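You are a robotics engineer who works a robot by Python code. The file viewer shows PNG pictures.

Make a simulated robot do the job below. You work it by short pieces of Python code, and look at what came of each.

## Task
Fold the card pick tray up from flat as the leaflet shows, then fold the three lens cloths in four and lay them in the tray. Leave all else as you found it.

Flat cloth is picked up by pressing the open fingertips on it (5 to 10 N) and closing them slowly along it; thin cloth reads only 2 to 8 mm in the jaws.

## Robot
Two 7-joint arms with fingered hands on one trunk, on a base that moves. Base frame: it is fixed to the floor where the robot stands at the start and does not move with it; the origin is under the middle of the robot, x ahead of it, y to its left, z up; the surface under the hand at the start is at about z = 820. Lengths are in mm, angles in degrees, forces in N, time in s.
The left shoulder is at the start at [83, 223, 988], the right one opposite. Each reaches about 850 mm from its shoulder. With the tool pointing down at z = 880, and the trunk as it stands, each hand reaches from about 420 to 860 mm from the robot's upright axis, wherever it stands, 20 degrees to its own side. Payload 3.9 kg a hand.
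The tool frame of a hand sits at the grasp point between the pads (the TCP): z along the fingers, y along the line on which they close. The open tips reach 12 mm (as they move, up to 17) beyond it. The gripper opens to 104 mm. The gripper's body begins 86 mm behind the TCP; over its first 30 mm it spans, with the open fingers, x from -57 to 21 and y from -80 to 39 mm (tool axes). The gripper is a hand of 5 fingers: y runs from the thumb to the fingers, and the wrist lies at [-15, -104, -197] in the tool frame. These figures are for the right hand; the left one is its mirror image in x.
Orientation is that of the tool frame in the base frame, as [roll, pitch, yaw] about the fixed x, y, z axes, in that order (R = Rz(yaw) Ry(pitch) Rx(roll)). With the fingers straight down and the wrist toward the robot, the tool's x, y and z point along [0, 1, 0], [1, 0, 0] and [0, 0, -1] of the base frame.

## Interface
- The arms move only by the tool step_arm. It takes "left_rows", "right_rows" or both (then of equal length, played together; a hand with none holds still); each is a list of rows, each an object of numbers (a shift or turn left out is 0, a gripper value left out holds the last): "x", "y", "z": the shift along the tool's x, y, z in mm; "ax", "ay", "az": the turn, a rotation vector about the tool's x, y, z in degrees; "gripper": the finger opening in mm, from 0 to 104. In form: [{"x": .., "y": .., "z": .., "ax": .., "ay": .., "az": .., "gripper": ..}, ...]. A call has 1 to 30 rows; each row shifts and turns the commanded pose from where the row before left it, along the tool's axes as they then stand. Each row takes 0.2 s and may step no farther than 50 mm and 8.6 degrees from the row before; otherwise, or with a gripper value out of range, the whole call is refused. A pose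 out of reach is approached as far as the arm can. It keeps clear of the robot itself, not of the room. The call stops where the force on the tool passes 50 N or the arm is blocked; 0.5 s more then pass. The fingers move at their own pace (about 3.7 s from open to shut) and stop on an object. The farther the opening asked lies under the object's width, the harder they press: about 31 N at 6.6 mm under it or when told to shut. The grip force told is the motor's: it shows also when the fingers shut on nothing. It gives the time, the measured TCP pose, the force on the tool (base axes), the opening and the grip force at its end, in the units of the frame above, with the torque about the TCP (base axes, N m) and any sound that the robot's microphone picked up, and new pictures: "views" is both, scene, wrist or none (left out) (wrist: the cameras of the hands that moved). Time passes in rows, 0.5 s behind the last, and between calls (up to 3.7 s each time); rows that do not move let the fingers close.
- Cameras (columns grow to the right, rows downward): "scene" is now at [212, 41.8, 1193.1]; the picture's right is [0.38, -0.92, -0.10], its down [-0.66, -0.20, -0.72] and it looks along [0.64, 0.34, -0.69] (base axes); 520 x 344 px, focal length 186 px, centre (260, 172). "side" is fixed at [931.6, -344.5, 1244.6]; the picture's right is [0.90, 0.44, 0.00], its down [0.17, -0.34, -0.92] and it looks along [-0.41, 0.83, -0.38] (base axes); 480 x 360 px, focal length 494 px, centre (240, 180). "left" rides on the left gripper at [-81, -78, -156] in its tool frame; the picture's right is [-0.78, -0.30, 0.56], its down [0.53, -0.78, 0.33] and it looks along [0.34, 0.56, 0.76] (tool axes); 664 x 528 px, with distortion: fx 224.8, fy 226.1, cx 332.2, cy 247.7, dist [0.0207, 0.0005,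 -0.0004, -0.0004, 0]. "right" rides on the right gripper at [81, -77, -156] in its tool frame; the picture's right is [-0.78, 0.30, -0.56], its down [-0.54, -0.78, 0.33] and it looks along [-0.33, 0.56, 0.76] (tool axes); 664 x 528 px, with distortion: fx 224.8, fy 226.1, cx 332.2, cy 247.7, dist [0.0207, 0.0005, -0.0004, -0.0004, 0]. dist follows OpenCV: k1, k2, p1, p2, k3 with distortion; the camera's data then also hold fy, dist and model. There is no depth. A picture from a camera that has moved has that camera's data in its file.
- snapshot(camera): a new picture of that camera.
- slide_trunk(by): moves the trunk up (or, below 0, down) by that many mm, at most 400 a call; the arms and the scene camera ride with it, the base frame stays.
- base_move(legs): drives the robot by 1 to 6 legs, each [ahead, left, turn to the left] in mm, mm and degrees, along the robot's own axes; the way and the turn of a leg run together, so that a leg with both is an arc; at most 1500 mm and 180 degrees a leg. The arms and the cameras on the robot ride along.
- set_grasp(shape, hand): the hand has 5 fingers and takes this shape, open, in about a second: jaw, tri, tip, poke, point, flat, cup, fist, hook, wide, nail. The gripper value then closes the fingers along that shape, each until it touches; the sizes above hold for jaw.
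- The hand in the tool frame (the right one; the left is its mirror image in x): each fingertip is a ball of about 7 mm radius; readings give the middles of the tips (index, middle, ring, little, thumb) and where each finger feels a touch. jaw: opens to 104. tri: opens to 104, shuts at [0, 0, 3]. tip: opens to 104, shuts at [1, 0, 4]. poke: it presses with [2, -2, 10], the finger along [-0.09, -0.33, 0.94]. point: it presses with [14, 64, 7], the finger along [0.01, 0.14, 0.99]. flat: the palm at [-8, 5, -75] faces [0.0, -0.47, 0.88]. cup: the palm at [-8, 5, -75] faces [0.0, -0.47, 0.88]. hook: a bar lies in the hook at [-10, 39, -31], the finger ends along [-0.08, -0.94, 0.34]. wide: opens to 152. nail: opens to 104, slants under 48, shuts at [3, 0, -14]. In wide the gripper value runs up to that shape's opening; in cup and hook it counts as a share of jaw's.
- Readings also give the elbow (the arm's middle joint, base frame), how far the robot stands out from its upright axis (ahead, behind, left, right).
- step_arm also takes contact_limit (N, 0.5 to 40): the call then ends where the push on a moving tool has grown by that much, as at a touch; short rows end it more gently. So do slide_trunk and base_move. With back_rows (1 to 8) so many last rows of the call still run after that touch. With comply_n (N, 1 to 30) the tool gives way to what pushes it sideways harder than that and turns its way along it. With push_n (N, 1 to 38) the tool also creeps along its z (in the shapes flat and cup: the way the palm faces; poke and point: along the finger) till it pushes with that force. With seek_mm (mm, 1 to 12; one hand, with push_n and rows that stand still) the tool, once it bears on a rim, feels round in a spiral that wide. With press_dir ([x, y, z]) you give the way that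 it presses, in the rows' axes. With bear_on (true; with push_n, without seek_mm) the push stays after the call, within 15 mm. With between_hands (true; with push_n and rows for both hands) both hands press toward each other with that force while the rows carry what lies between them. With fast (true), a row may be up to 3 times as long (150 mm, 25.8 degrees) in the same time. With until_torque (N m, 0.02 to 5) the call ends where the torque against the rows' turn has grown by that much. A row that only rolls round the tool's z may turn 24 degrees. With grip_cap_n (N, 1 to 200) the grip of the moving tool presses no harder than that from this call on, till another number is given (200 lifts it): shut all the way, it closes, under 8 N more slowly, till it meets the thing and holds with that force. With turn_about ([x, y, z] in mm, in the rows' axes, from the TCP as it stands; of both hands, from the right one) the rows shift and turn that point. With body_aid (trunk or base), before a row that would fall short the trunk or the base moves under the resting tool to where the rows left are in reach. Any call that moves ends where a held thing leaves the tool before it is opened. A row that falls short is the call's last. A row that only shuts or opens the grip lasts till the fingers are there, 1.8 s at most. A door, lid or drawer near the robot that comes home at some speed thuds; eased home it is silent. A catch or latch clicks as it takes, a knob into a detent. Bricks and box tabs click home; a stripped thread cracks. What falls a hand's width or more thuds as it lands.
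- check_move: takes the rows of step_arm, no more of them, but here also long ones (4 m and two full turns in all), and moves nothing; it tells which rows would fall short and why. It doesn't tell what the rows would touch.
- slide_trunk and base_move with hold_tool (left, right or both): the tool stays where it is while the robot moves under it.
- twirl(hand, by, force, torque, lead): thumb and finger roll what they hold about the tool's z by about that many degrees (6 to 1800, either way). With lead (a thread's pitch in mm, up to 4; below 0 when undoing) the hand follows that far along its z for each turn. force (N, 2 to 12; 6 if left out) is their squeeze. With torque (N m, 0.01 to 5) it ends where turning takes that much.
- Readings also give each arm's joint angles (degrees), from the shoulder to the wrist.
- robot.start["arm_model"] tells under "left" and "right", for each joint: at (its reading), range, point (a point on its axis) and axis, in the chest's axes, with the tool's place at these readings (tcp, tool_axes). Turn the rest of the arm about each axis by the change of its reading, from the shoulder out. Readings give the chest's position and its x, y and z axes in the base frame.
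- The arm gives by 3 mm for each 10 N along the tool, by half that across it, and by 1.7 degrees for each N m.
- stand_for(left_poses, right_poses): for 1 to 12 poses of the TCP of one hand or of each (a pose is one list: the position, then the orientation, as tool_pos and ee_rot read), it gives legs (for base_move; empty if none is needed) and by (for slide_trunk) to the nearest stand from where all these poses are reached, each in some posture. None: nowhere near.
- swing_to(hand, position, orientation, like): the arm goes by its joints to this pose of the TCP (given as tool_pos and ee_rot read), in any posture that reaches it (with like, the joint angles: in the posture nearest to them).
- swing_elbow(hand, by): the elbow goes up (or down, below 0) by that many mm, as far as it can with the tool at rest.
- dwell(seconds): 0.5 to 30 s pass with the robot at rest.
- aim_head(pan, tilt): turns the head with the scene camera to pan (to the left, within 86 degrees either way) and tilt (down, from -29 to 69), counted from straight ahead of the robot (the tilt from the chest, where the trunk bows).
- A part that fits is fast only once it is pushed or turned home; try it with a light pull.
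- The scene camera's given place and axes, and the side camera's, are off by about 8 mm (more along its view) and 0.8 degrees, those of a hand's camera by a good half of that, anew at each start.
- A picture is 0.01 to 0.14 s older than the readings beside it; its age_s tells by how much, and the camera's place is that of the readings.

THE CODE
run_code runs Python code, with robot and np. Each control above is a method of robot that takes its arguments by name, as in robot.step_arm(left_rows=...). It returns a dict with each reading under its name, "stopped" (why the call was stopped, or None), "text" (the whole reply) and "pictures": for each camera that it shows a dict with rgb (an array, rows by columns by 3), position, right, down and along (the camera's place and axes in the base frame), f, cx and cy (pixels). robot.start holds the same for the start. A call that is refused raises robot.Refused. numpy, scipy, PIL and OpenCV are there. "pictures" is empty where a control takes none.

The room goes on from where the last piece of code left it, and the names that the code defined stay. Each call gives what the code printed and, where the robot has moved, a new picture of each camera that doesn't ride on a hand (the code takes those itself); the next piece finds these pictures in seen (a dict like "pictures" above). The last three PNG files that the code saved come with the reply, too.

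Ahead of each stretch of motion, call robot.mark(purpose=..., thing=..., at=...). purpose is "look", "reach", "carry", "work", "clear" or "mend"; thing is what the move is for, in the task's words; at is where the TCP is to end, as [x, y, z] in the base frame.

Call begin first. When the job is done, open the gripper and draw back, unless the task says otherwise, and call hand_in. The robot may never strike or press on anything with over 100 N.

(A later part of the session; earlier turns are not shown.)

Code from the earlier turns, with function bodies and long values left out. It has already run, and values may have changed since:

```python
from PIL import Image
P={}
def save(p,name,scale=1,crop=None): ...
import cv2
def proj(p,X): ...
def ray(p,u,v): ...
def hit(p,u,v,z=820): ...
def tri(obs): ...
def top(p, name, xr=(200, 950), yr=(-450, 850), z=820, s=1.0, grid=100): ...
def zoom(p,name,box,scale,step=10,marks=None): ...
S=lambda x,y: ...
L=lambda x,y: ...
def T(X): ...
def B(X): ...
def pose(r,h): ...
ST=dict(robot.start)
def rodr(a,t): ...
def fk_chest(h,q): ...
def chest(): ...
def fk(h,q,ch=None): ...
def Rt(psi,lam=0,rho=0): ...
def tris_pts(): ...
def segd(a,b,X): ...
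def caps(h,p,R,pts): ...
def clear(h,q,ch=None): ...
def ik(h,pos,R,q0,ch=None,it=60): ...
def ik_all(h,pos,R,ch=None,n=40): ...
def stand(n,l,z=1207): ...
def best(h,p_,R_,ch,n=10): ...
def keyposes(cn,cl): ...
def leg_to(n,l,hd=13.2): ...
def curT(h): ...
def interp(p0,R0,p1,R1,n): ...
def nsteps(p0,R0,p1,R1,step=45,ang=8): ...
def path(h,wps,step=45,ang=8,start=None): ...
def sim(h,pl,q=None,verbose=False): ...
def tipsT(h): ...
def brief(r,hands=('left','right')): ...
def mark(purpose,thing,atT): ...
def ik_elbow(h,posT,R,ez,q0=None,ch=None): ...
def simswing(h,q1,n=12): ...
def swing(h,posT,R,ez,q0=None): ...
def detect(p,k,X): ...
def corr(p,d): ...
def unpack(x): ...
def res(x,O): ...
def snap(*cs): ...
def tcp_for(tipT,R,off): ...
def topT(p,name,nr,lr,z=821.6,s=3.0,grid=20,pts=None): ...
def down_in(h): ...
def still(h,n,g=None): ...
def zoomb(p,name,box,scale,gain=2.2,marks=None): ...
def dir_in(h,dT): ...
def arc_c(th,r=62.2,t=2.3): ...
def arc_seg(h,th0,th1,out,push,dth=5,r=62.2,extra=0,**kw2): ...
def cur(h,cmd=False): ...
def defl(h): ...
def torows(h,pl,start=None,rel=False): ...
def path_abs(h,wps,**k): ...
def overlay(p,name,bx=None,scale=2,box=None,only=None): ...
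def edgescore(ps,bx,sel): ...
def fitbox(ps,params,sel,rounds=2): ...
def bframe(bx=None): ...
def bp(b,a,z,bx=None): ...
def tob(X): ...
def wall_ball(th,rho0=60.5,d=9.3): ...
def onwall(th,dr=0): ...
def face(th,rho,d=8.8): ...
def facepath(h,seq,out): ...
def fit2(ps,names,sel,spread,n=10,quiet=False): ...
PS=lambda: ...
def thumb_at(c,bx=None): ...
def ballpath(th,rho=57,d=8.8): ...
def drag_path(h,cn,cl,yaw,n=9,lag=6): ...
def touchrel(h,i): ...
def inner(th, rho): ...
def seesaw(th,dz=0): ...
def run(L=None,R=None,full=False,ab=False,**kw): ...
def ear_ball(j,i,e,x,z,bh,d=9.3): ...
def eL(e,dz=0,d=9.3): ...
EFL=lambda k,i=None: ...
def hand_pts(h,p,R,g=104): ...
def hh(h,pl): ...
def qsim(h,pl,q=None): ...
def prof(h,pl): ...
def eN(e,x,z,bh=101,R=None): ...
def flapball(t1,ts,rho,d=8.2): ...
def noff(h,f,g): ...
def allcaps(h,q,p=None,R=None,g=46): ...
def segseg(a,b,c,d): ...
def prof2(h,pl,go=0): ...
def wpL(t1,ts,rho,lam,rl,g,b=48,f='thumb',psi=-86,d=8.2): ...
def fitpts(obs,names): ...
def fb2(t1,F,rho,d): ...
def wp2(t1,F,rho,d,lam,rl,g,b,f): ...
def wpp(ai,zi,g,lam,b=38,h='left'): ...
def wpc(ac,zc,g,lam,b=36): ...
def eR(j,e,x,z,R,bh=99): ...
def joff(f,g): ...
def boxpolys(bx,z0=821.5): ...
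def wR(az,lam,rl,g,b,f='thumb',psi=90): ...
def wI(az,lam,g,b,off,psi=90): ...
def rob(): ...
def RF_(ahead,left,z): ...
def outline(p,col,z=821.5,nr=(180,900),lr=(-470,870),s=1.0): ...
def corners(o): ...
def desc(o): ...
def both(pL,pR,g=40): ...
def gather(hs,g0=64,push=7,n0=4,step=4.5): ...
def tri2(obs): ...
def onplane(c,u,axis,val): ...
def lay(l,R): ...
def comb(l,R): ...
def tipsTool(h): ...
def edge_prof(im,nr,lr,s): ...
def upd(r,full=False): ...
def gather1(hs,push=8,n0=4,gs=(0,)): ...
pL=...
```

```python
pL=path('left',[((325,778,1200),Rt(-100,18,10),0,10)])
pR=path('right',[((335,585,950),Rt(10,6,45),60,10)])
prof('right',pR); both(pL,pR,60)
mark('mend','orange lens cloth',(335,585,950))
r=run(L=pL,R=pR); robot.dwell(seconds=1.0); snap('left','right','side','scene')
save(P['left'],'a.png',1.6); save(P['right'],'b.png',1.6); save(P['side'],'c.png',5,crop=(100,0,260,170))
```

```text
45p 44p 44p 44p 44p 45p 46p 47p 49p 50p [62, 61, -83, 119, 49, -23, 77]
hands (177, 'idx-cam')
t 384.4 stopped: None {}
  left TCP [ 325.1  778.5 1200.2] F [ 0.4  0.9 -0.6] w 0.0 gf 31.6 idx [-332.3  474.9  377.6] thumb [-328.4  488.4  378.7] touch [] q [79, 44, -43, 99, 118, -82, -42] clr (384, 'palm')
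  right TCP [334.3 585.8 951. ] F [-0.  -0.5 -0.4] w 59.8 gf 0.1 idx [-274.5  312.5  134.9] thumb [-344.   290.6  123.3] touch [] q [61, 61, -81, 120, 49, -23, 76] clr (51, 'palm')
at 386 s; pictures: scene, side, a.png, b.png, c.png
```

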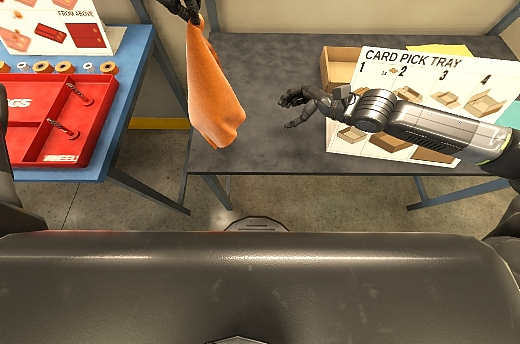

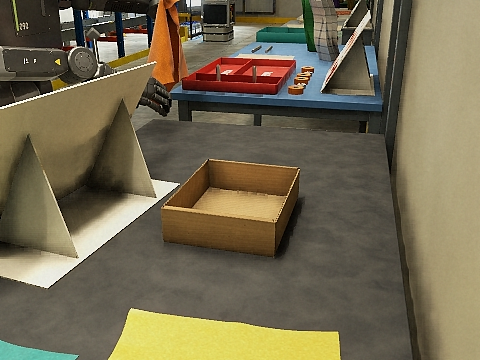

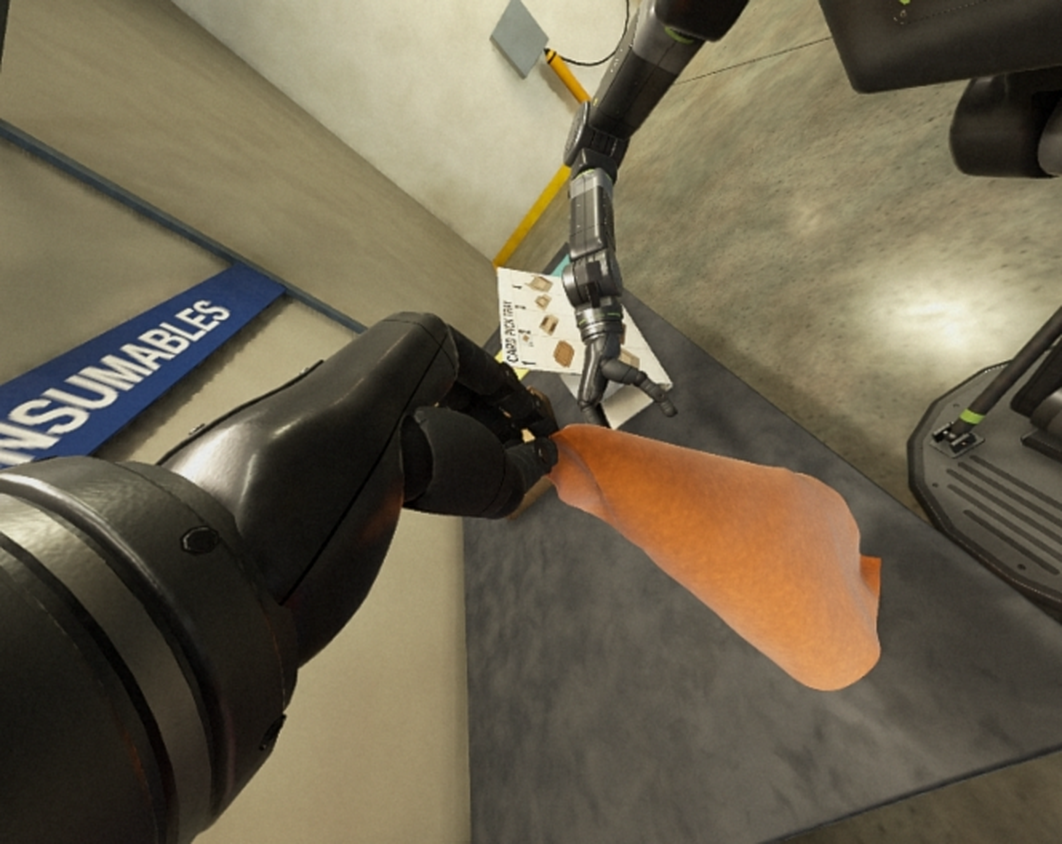

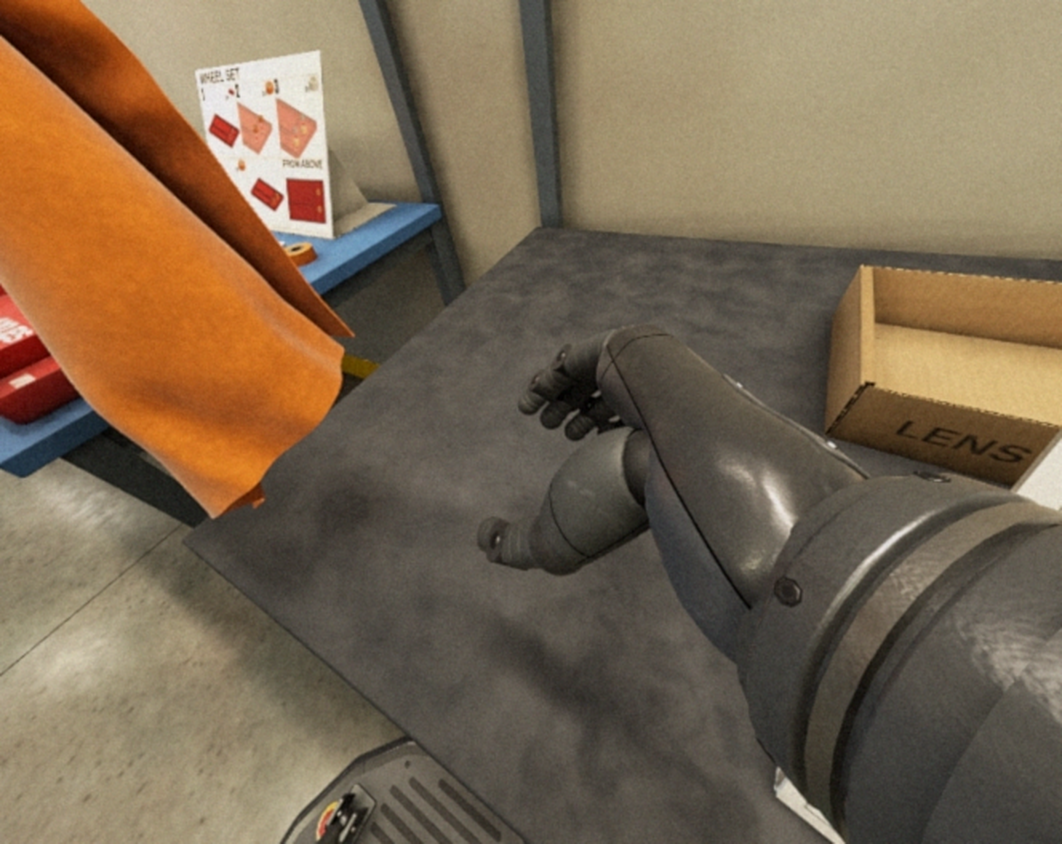

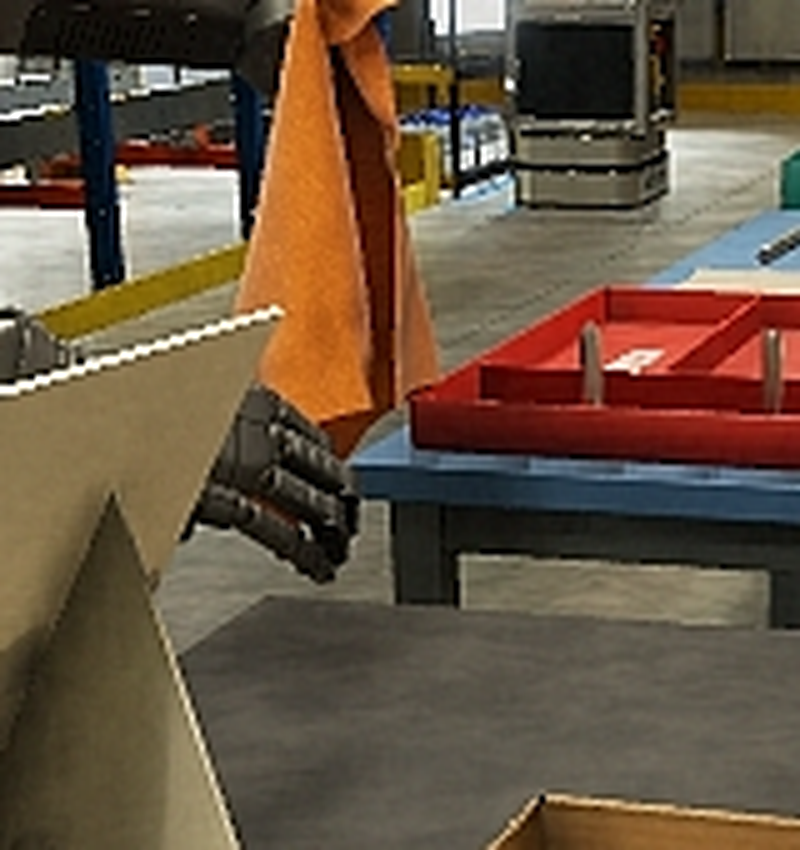

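```python
PR0=P['right']
print('LL',tri2([('right',(355/1.6,337/1.6)),('side',(100+396/5-1.3,408/5-2.8))]))
print('lobe',tri2([('right',(343/1.6,348/1.6)),('side',(100+372/5-1.3,405/5-2.8))]))
print('lobe2',tri2([('right',(340/1.6,380/1.6)),('scene',(246,117))]))
save(P['right'],'a.png',5,crop=(100,100,260,330)); save(P['scene'],'b.png',7,crop=(160,0,310,160))
p=P['side']; crop=(135,0,205,125); sc=9
im=np.array(Image.fromarray(p['rgb']).crop(crop).resize((70*sc,125*sc),Image.LANCZOS)).astype(float); im=np.clip(255*(im/255)**0.7,0,255).astype(np.uint8)
for q in tipsT('right'):
    uv=proj(p,B(q)[None])[0]; cv2.circle(im,(int((uv[0]+.5-crop[0])*sc),int((uv[1]+.5-crop[1])*sc)),6,(0,255,0),2)
Image.fromarray(im).save('c.png')
```

```text
LL (array([359.7, 720.9, 983.1]), [2.6, 2.6])
lobe (array([347.2, 717.2, 984.7]), [2.9, 2.9])
lobe2 (array([319.6, 705.3, 964.8]), [12.5, 12.5])
at 386 s; pictures: a.png, b.png, c.png
```

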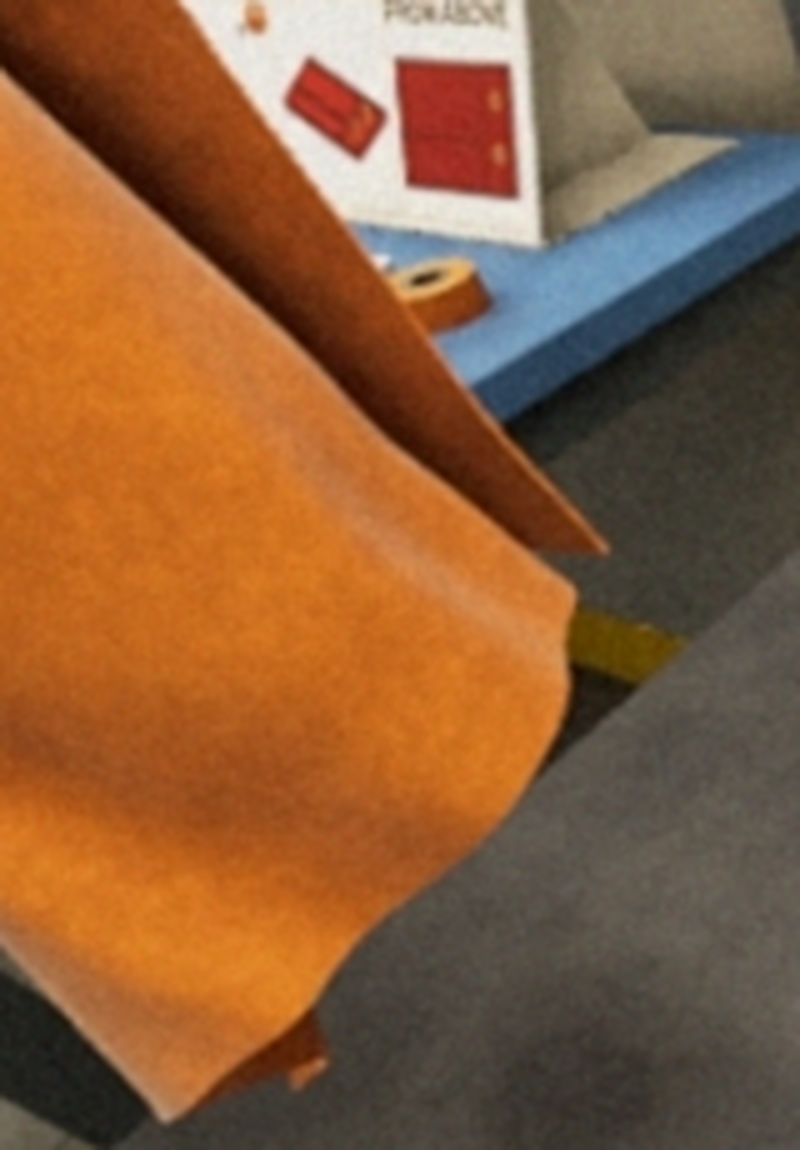

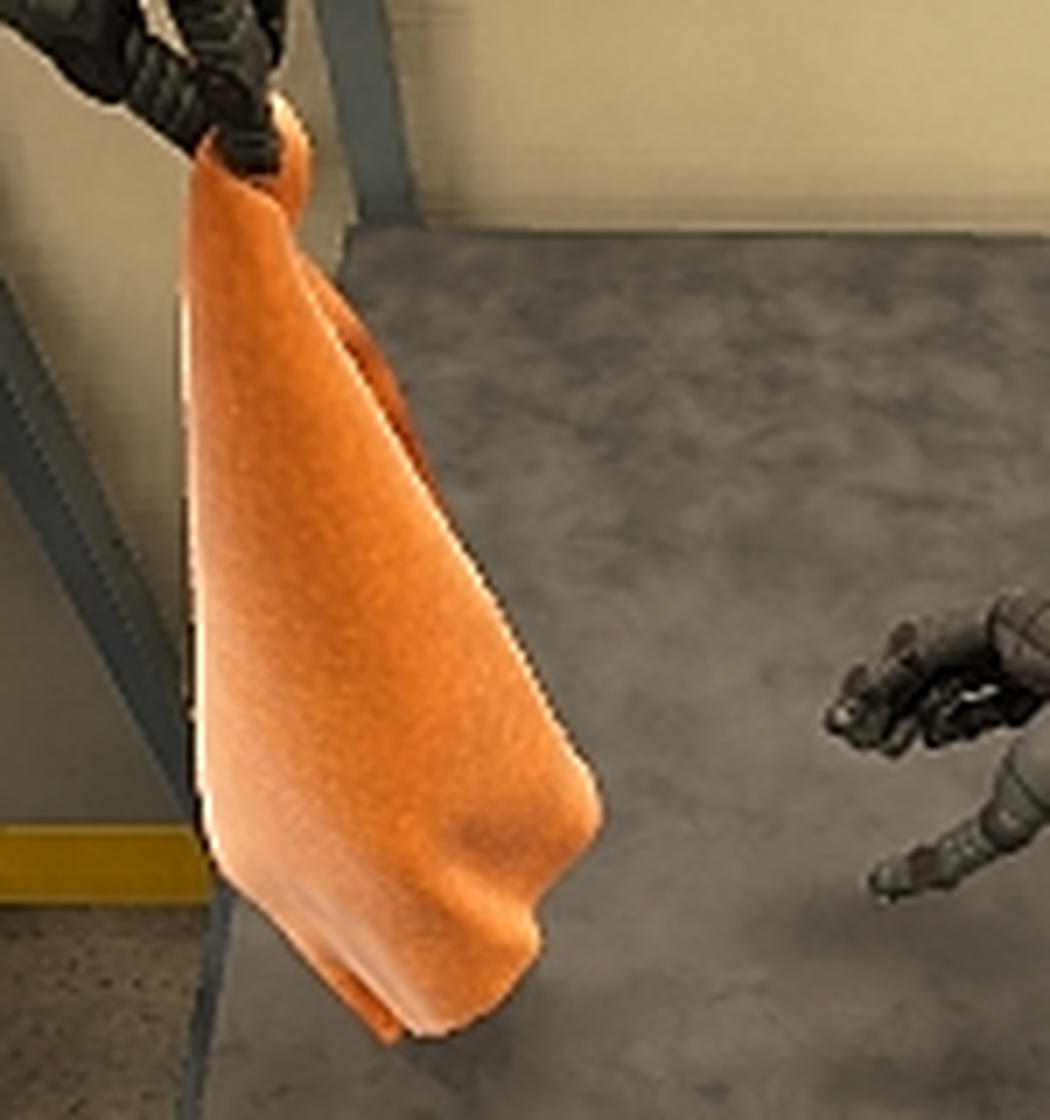

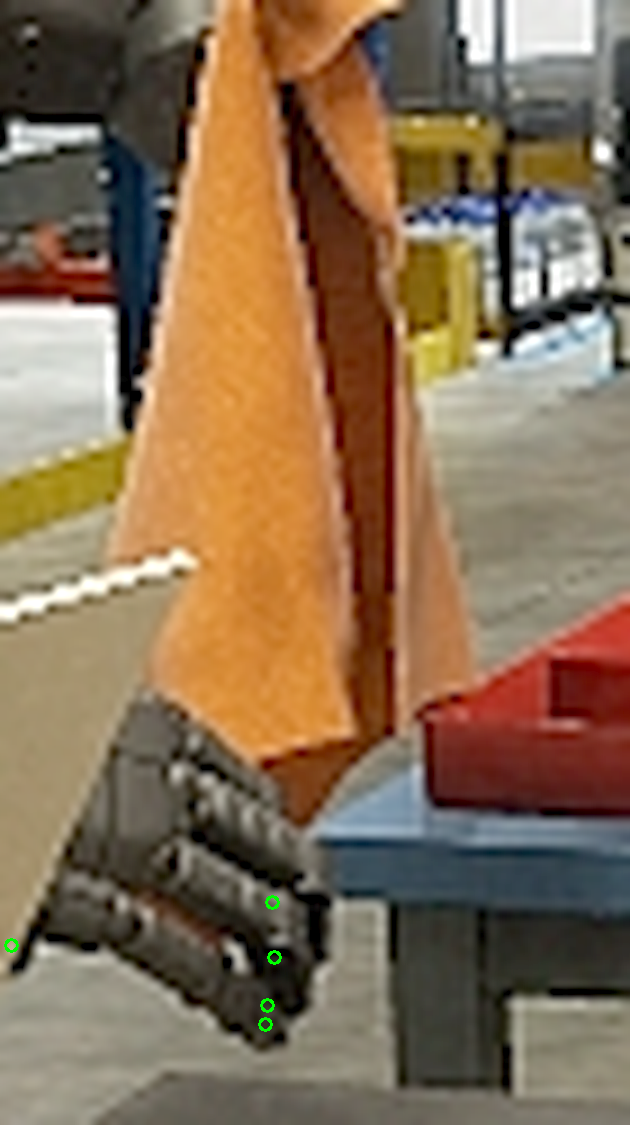

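```python
RG=Rt(22,0,62); zt=T(RG[:,2]); LL=np.array([357,720,983.])
pre=LL-48*zt+np.array([0,0,2.]); print(pre,zt)
pR=path('right',[((345,630,985),Rt(14,3,54),40),(pre,RG,30)])
prof('right',pR); both([cur('left')+(0,)],pR,30)
mark('mend','orange lens cloth',pre)
r=run(R=pR); snap('left','right','side','scene'); print(tipsT('right'))
save(P['right'],'a.png',3.5,crop=(120,60,420,380)); save(P['scene'],'b.png',7,crop=(170,0,320,160)); save(P['side'],'c.png',9,crop=(135,0,215,125))
```

```text
[ 371.4  681.6 1009. ] [-0.3  0.8 -0.5]
57w 62w 56w 44w [70, 43, -81, 100, 112, -24, 30]
hands (167, 'idx-cam')
t 387.0 stopped: None {}
  right TCP [ 371.7  681.9 1008. ] F [-0.5 -0.6 -0.3] w 30.7 gf 0.0 idx [-257.4  408.7  190.4] thumb [-295.4  388.   184.9] touch [] q [69, 43, -81, 100, 110, -25, 31] clr (44, 'wrist')
[[ 389.3  695.7 1011.9]
 [ 392.5  688.3  995.8]
 [ 396.8  678.2  982.5]
 [ 405.3  662.1  976.6]
 [ 350.5  676.6 1006.4]]
at 387 s; pictures: scene, side, a.png, b.png, c.png
```

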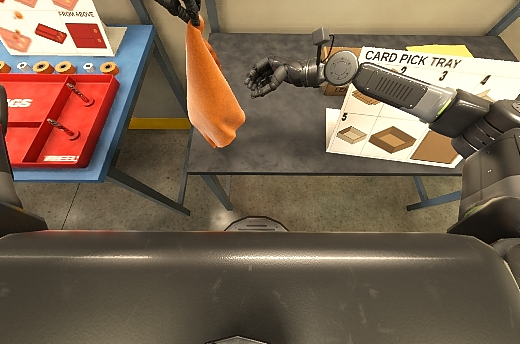

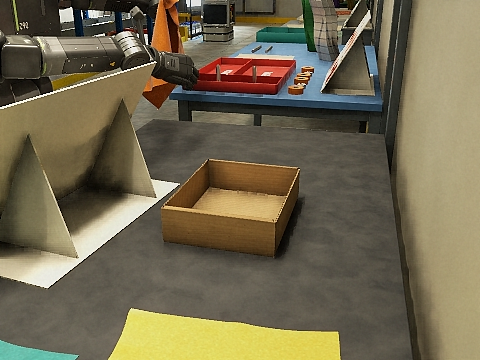

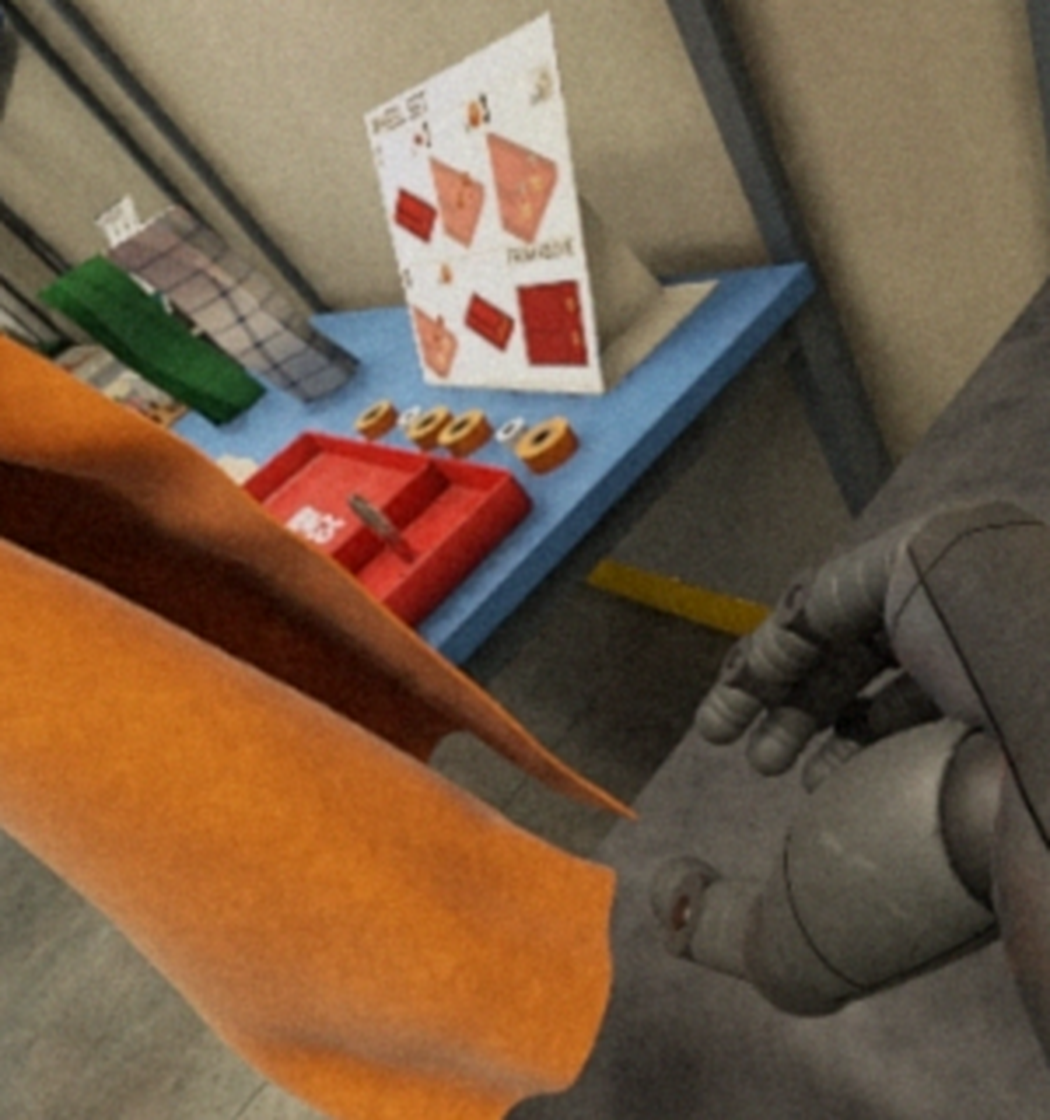

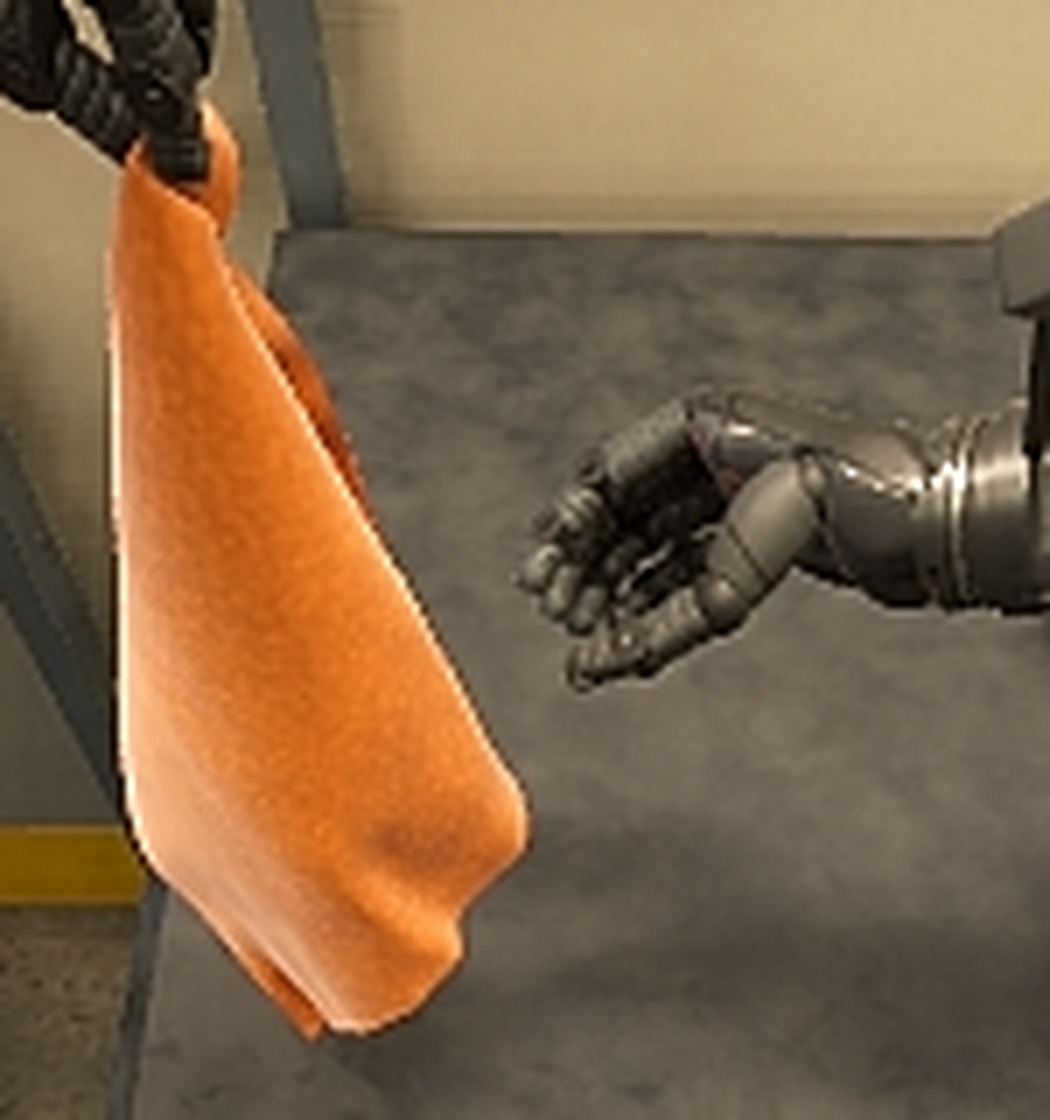

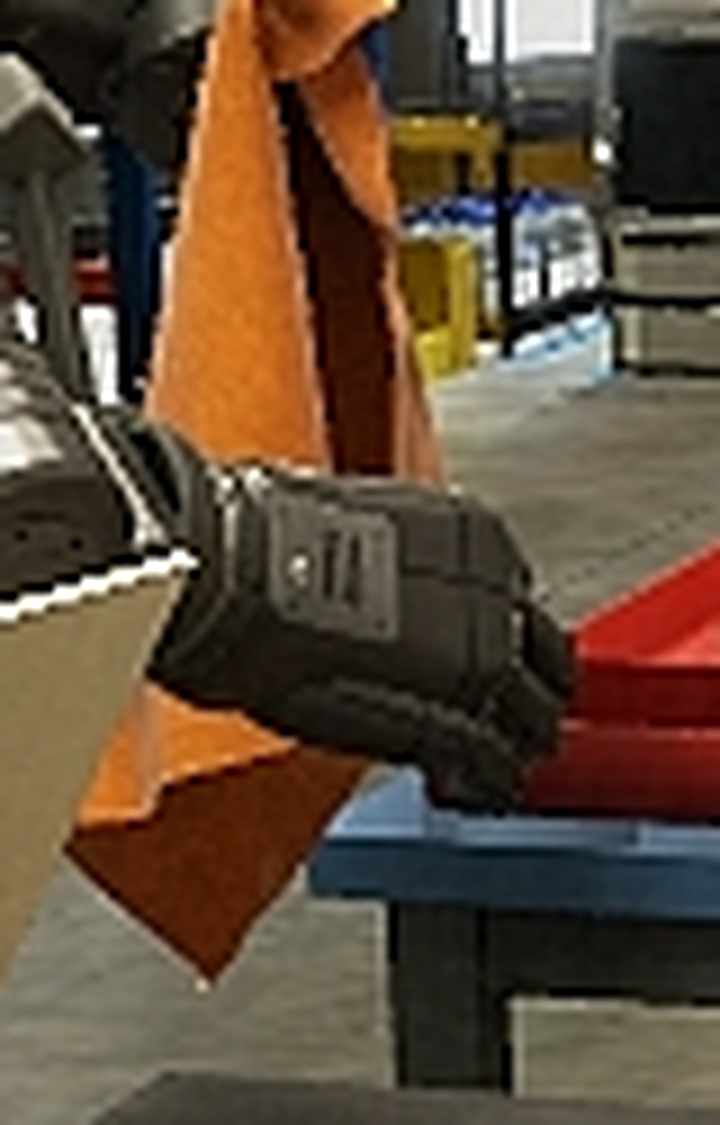

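```python
P['r0']=PR0
LLt,e=tri2([('right',(120+637/3.5-.5,60+819/3.5-.5)),('r0',(100+608/5-.5,100+552/5-.5))]); print('LL',LLt,e)
TRt,e=tri2([('right',(120+615/3.5-.5,60+871/3.5-.5)),('r0',(100+577/5-.5,100+597/5-.5))]); print('TR',TRt,e)
print('LL3',tri2([('right',(120+637/3.5-.5,60+819/3.5-.5)),('r0',(100+608/5-.5,100+552/5-.5)),('side',(135+400/9-3.5,735/9-3))]))
p,R=cur('right'); print('in tool',np.round((B(LLt)-p)@R,1),np.round((B(TRt)-p)@R,1), np.linalg.norm(LLt-curT('left')),np.linalg.norm(TRt-curT('left')))
print(T(P['right']['position']),T(PR0['position']))
```

```text
LL [360.3 725.6 979.6] [1.0, 1.0]
TR [344.9 717.4 981.5] [1.5, 1.5]
LL3 (array([357.4, 718.4, 985.6]), [2.3, 2.2, 1.2])
in tool [-3.7  5.8 52.9] [ -2.9 -11.5  50.4] 229.66305754300146 228.00405698144937
[ 338.2  555.9 1152.2] [ 249.9  510.5 1108.8]
at 387 s; pictures: none, as the robot has not moved
```

```python
pR=path('right',[((381,700,999),RG,25),((372,724,996),RG,25),((365,742,994),RG,25)])
prof('right',pR)
mark('mend','orange lens cloth',(365,742,994))
r=run(R=pR); snap('left','right','side','scene'); print(tipsT('right'))
save(P['right'],'a.png',4.5,crop=(190,130,420,360)); save(P['scene'],'b.png',7,crop=(170,0,320,160))
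```

```text
45w 62f 74f [73, 35, -90, 98, 100, -16, 44]
t 388.1 stopped: None {}
  right TCP [365.5 742.8 994.3] F [ 0.1 -0.4 -0.5] w 23.4 gf 0.1 idx [-267.9  469.1  176.4] thumb [-302.1  448.7  171.3] touch [] q [72, 35, -88, 98, 99, -17, 45] clr (74, 'fore')
[[381.4 756.5 997.9]
 [383.6 748.5 982.7]
 [390.  739.3 968.8]
 [397.  723.2 962.9]
 [346.3 737.5 992.8]]
at 388 s; pictures: scene, side, a.png, b.png
```

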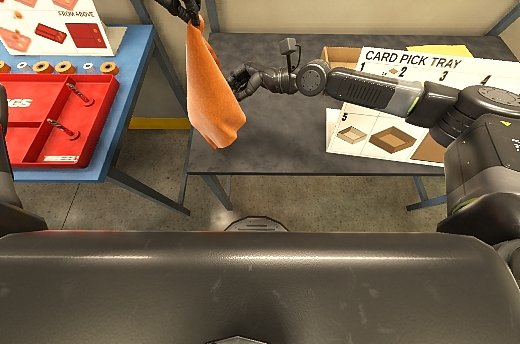

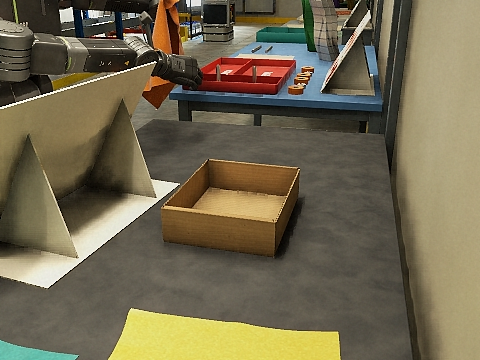

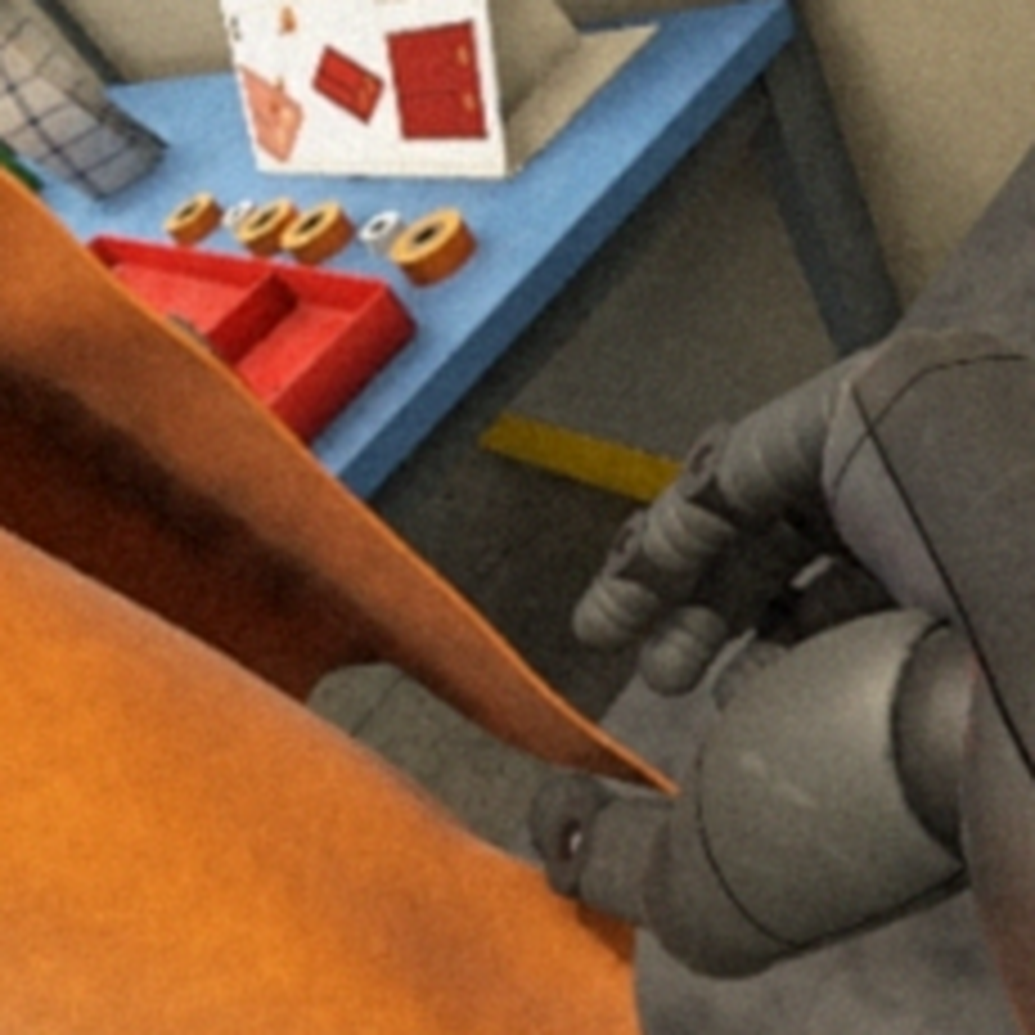

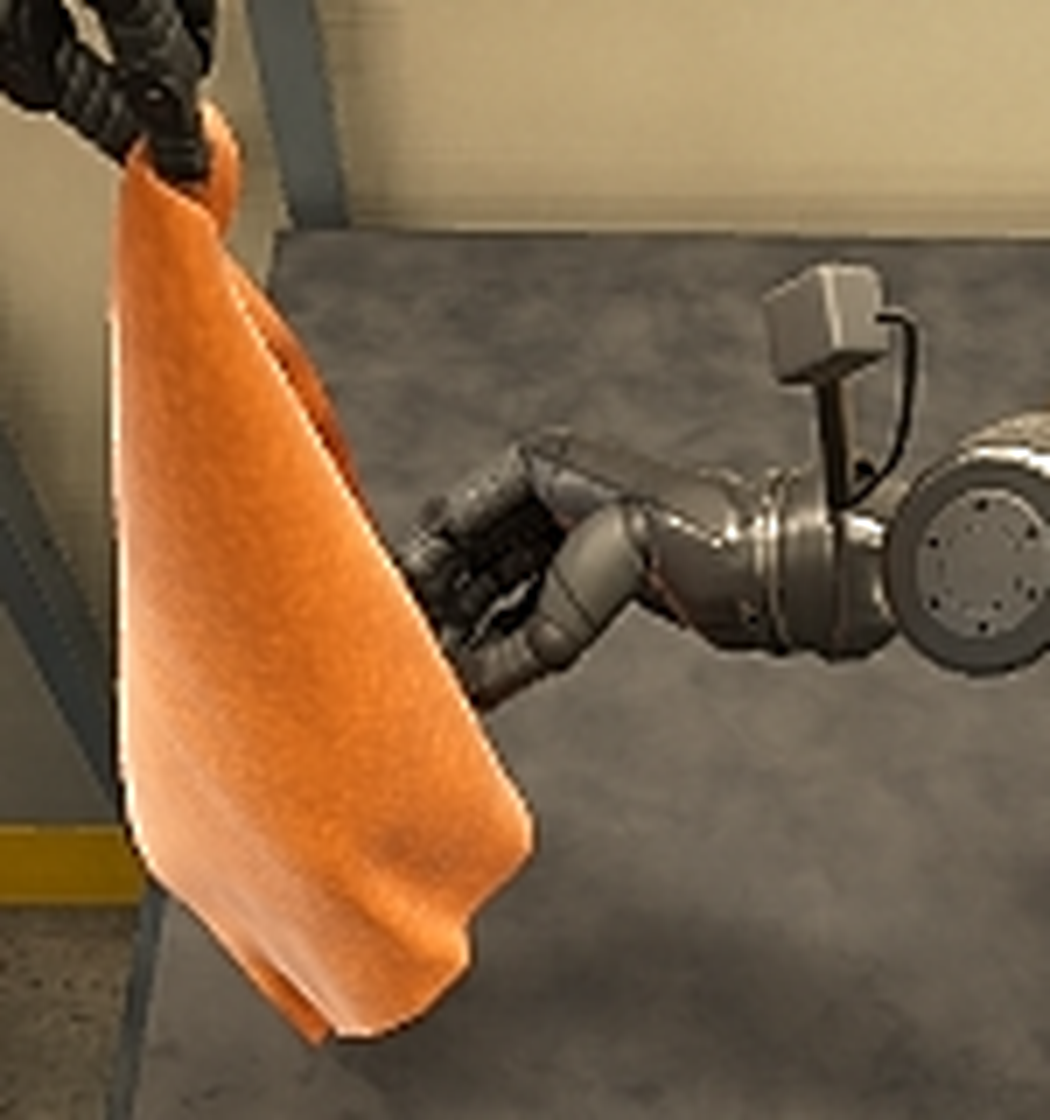

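```python
mark('mend','orange lens cloth',(365,700,1010))
r=run(R=[(cur('right')[0],cur('right')[1],0)])
pR=path('right',[((368,722,1000),RG,0),((368,690,1012),Rt(18,2,56),0)])
r=run(R=pR); snap('left','right','side','scene')
save(P['right'],'a.png',1.6); save(P['scene'],'b.png',7,crop=(170,0,320,160))
```

```text
t 390.4 stopped: None {}
  right TCP [365.1 742.4 994.7] F [-0.1  0.6  1.8] w 0.0 gf 31.4 idx [-282.1  464.4  177.4] thumb [-281.2  455.7  172.9] touch [] q [72, 35, -88, 98, 99, -17, 45] clr (74, 'fore')
t 391.3 stopped: None {}
  right TCP [ 367.5  689.4 1012.3] F [-0.3  0.2  1.2] w 0.0 gf 31.2 idx [-276.6  411.5  195.2] thumb [-276.5  402.7  190.6] touch [] q [81, 44, -95, 106, 86, -16, 59] clr (78, 'wrist')
at 391 s; pictures: scene, side, a.png, b.png
```

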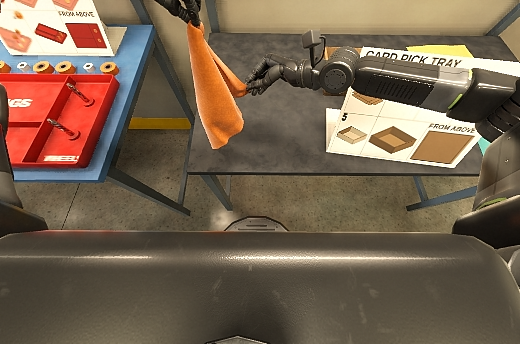

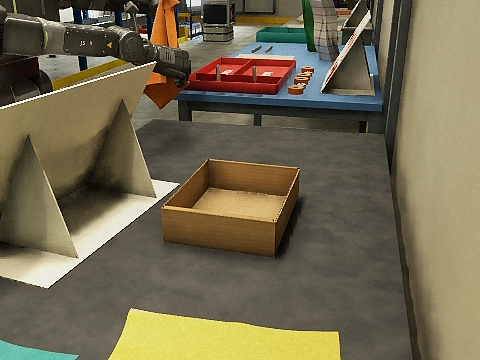

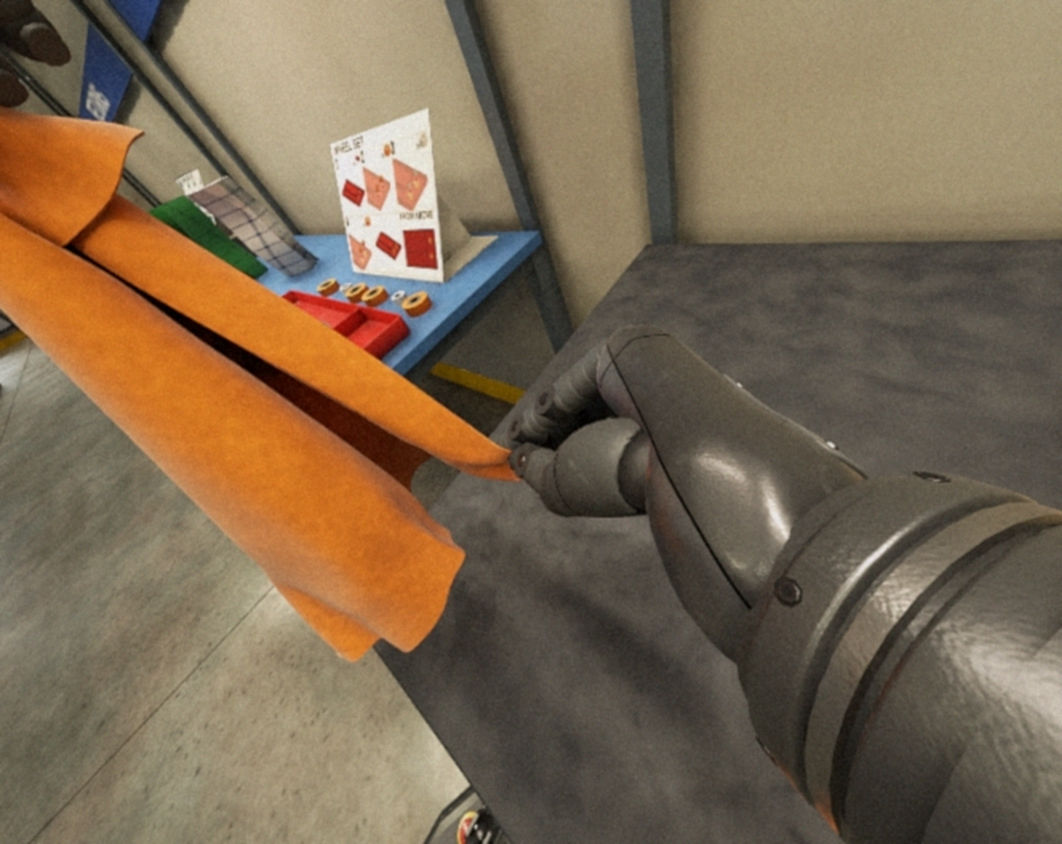

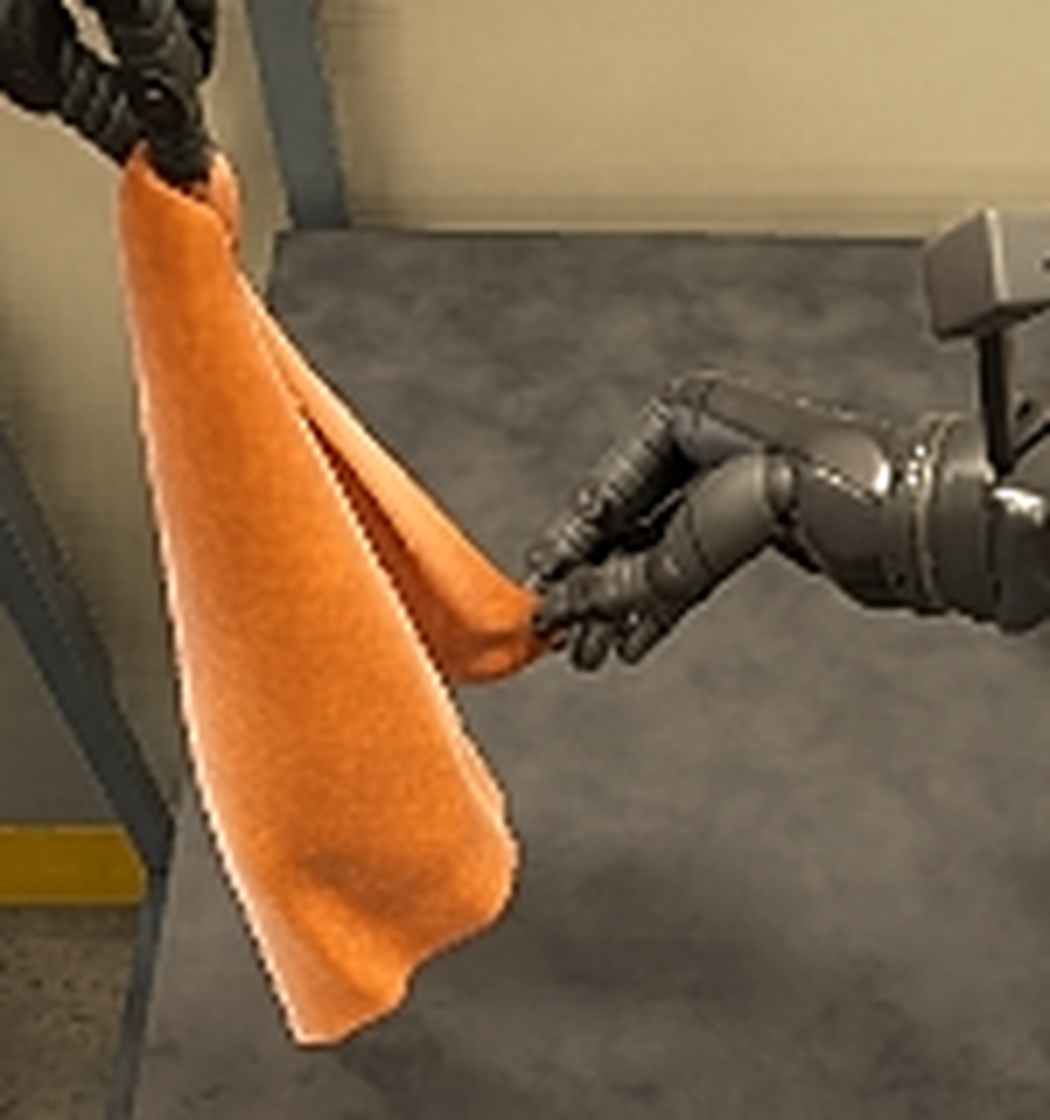

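```python
l0=curT('left'); r0=curT('right'); l1=np.array([390,795,1120.]); d0=(r0-l0)/np.linalg.norm(r0-l0); d1=np.array([0,-1,0.])
RL0=cur('left')[1]; RR0=cur('right')[1]; RL1=Rt(-88,32,0); RR1=Rt(5,5,20); N=8
iL=interp(B(l0),RL0,B(l1),RL1,N); iR=interp(B(r0),RR0,B(r0),RR1,N); pL=[];pR=[]
om=np.arccos(d0@d1)
for k in range(N):
    t=(k+1)/N; d=(np.sin((1-t)*om)*d0+np.sin(t*om)*d1)/np.sin(om)
    pL.append((iL[k][0],iL[k][1],0)); pR.append((iL[k][0]+B(d*206),iR[k][1],0))
prof('left',pL); prof('right',pR); both(pL,pR,0)
print(robot.check_move(left_rows=torows('left',pL),right_rows=torows('right',pR))['text'][:300])
```

```text
381p 379p 377p 375p 374p 373p 373p 374p [64, 43, -41, 86, 122, -74, -53]
83w 84w 85w 89w 94p 99p 108p 123p [108, 46, -94, 115, 70, -59, 79]
hands (158, 'idx-cam')
every row is in reach
left fingertips at the last pose, as now bent (base frame): [[196.0, 848.0, 1122.0], [210.0, 863.0, 1119.0], [226.0, 870.0, 1120.0], [238.0, 877.0, 1132.0], [196.0, 862.0, 1120.0]]
right fingertips at the last pose, as now bent (base frame): [[249.0, 673.0, 1117.0], [252.0, 656
at 394 s; pictures: scene, side
```

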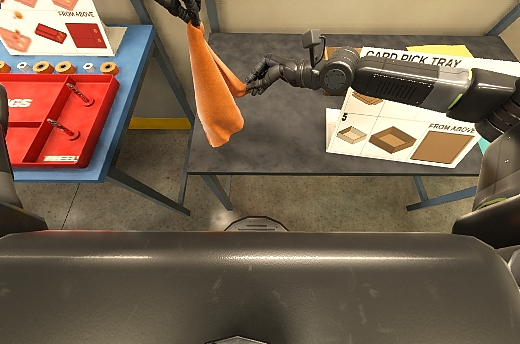

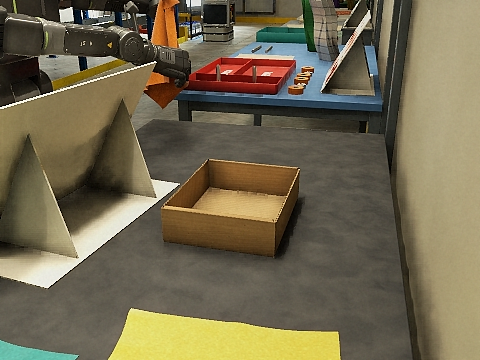

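```python
mark('mend','orange lens cloth',(390,589,1120))
r=run(L=pL,R=pR); snap('left','right','side','scene'); print(T(np.array(ST['left_elbow'])))
save(P['right'],'a.png',1.6); save(P['left'],'b.png',1.6); save(P['side'],'c.png',5,crop=(100,0,260,170))
```

```text
t 396.0 stopped: None {}
  left TCP [ 390.3  794.9 1119.7] F [ 0.7 -0.5  0.4] w 0.0 gf 31.2 idx [-266.5  493.3  300.4] thumb [-263.9  507.   298.9] touch [] q [64, 43, -40, 86, 122, -74, -52] clr (373, 'palm')
  right TCP [ 391.1  589.6 1118.7] F [-0.2  1.2 -0.2] w 0.0 gf 31.7 idx [-246.4  312.9  296.1] thumb [-247.4  303.7  297.8] touch [] q [109, 46, -95, 116, 70, -59, 79] clr (122, 'palm')
[ 149.5 1106.1 1104. ]
at 396 s; pictures: scene, side, a.png, b.png, c.png
```

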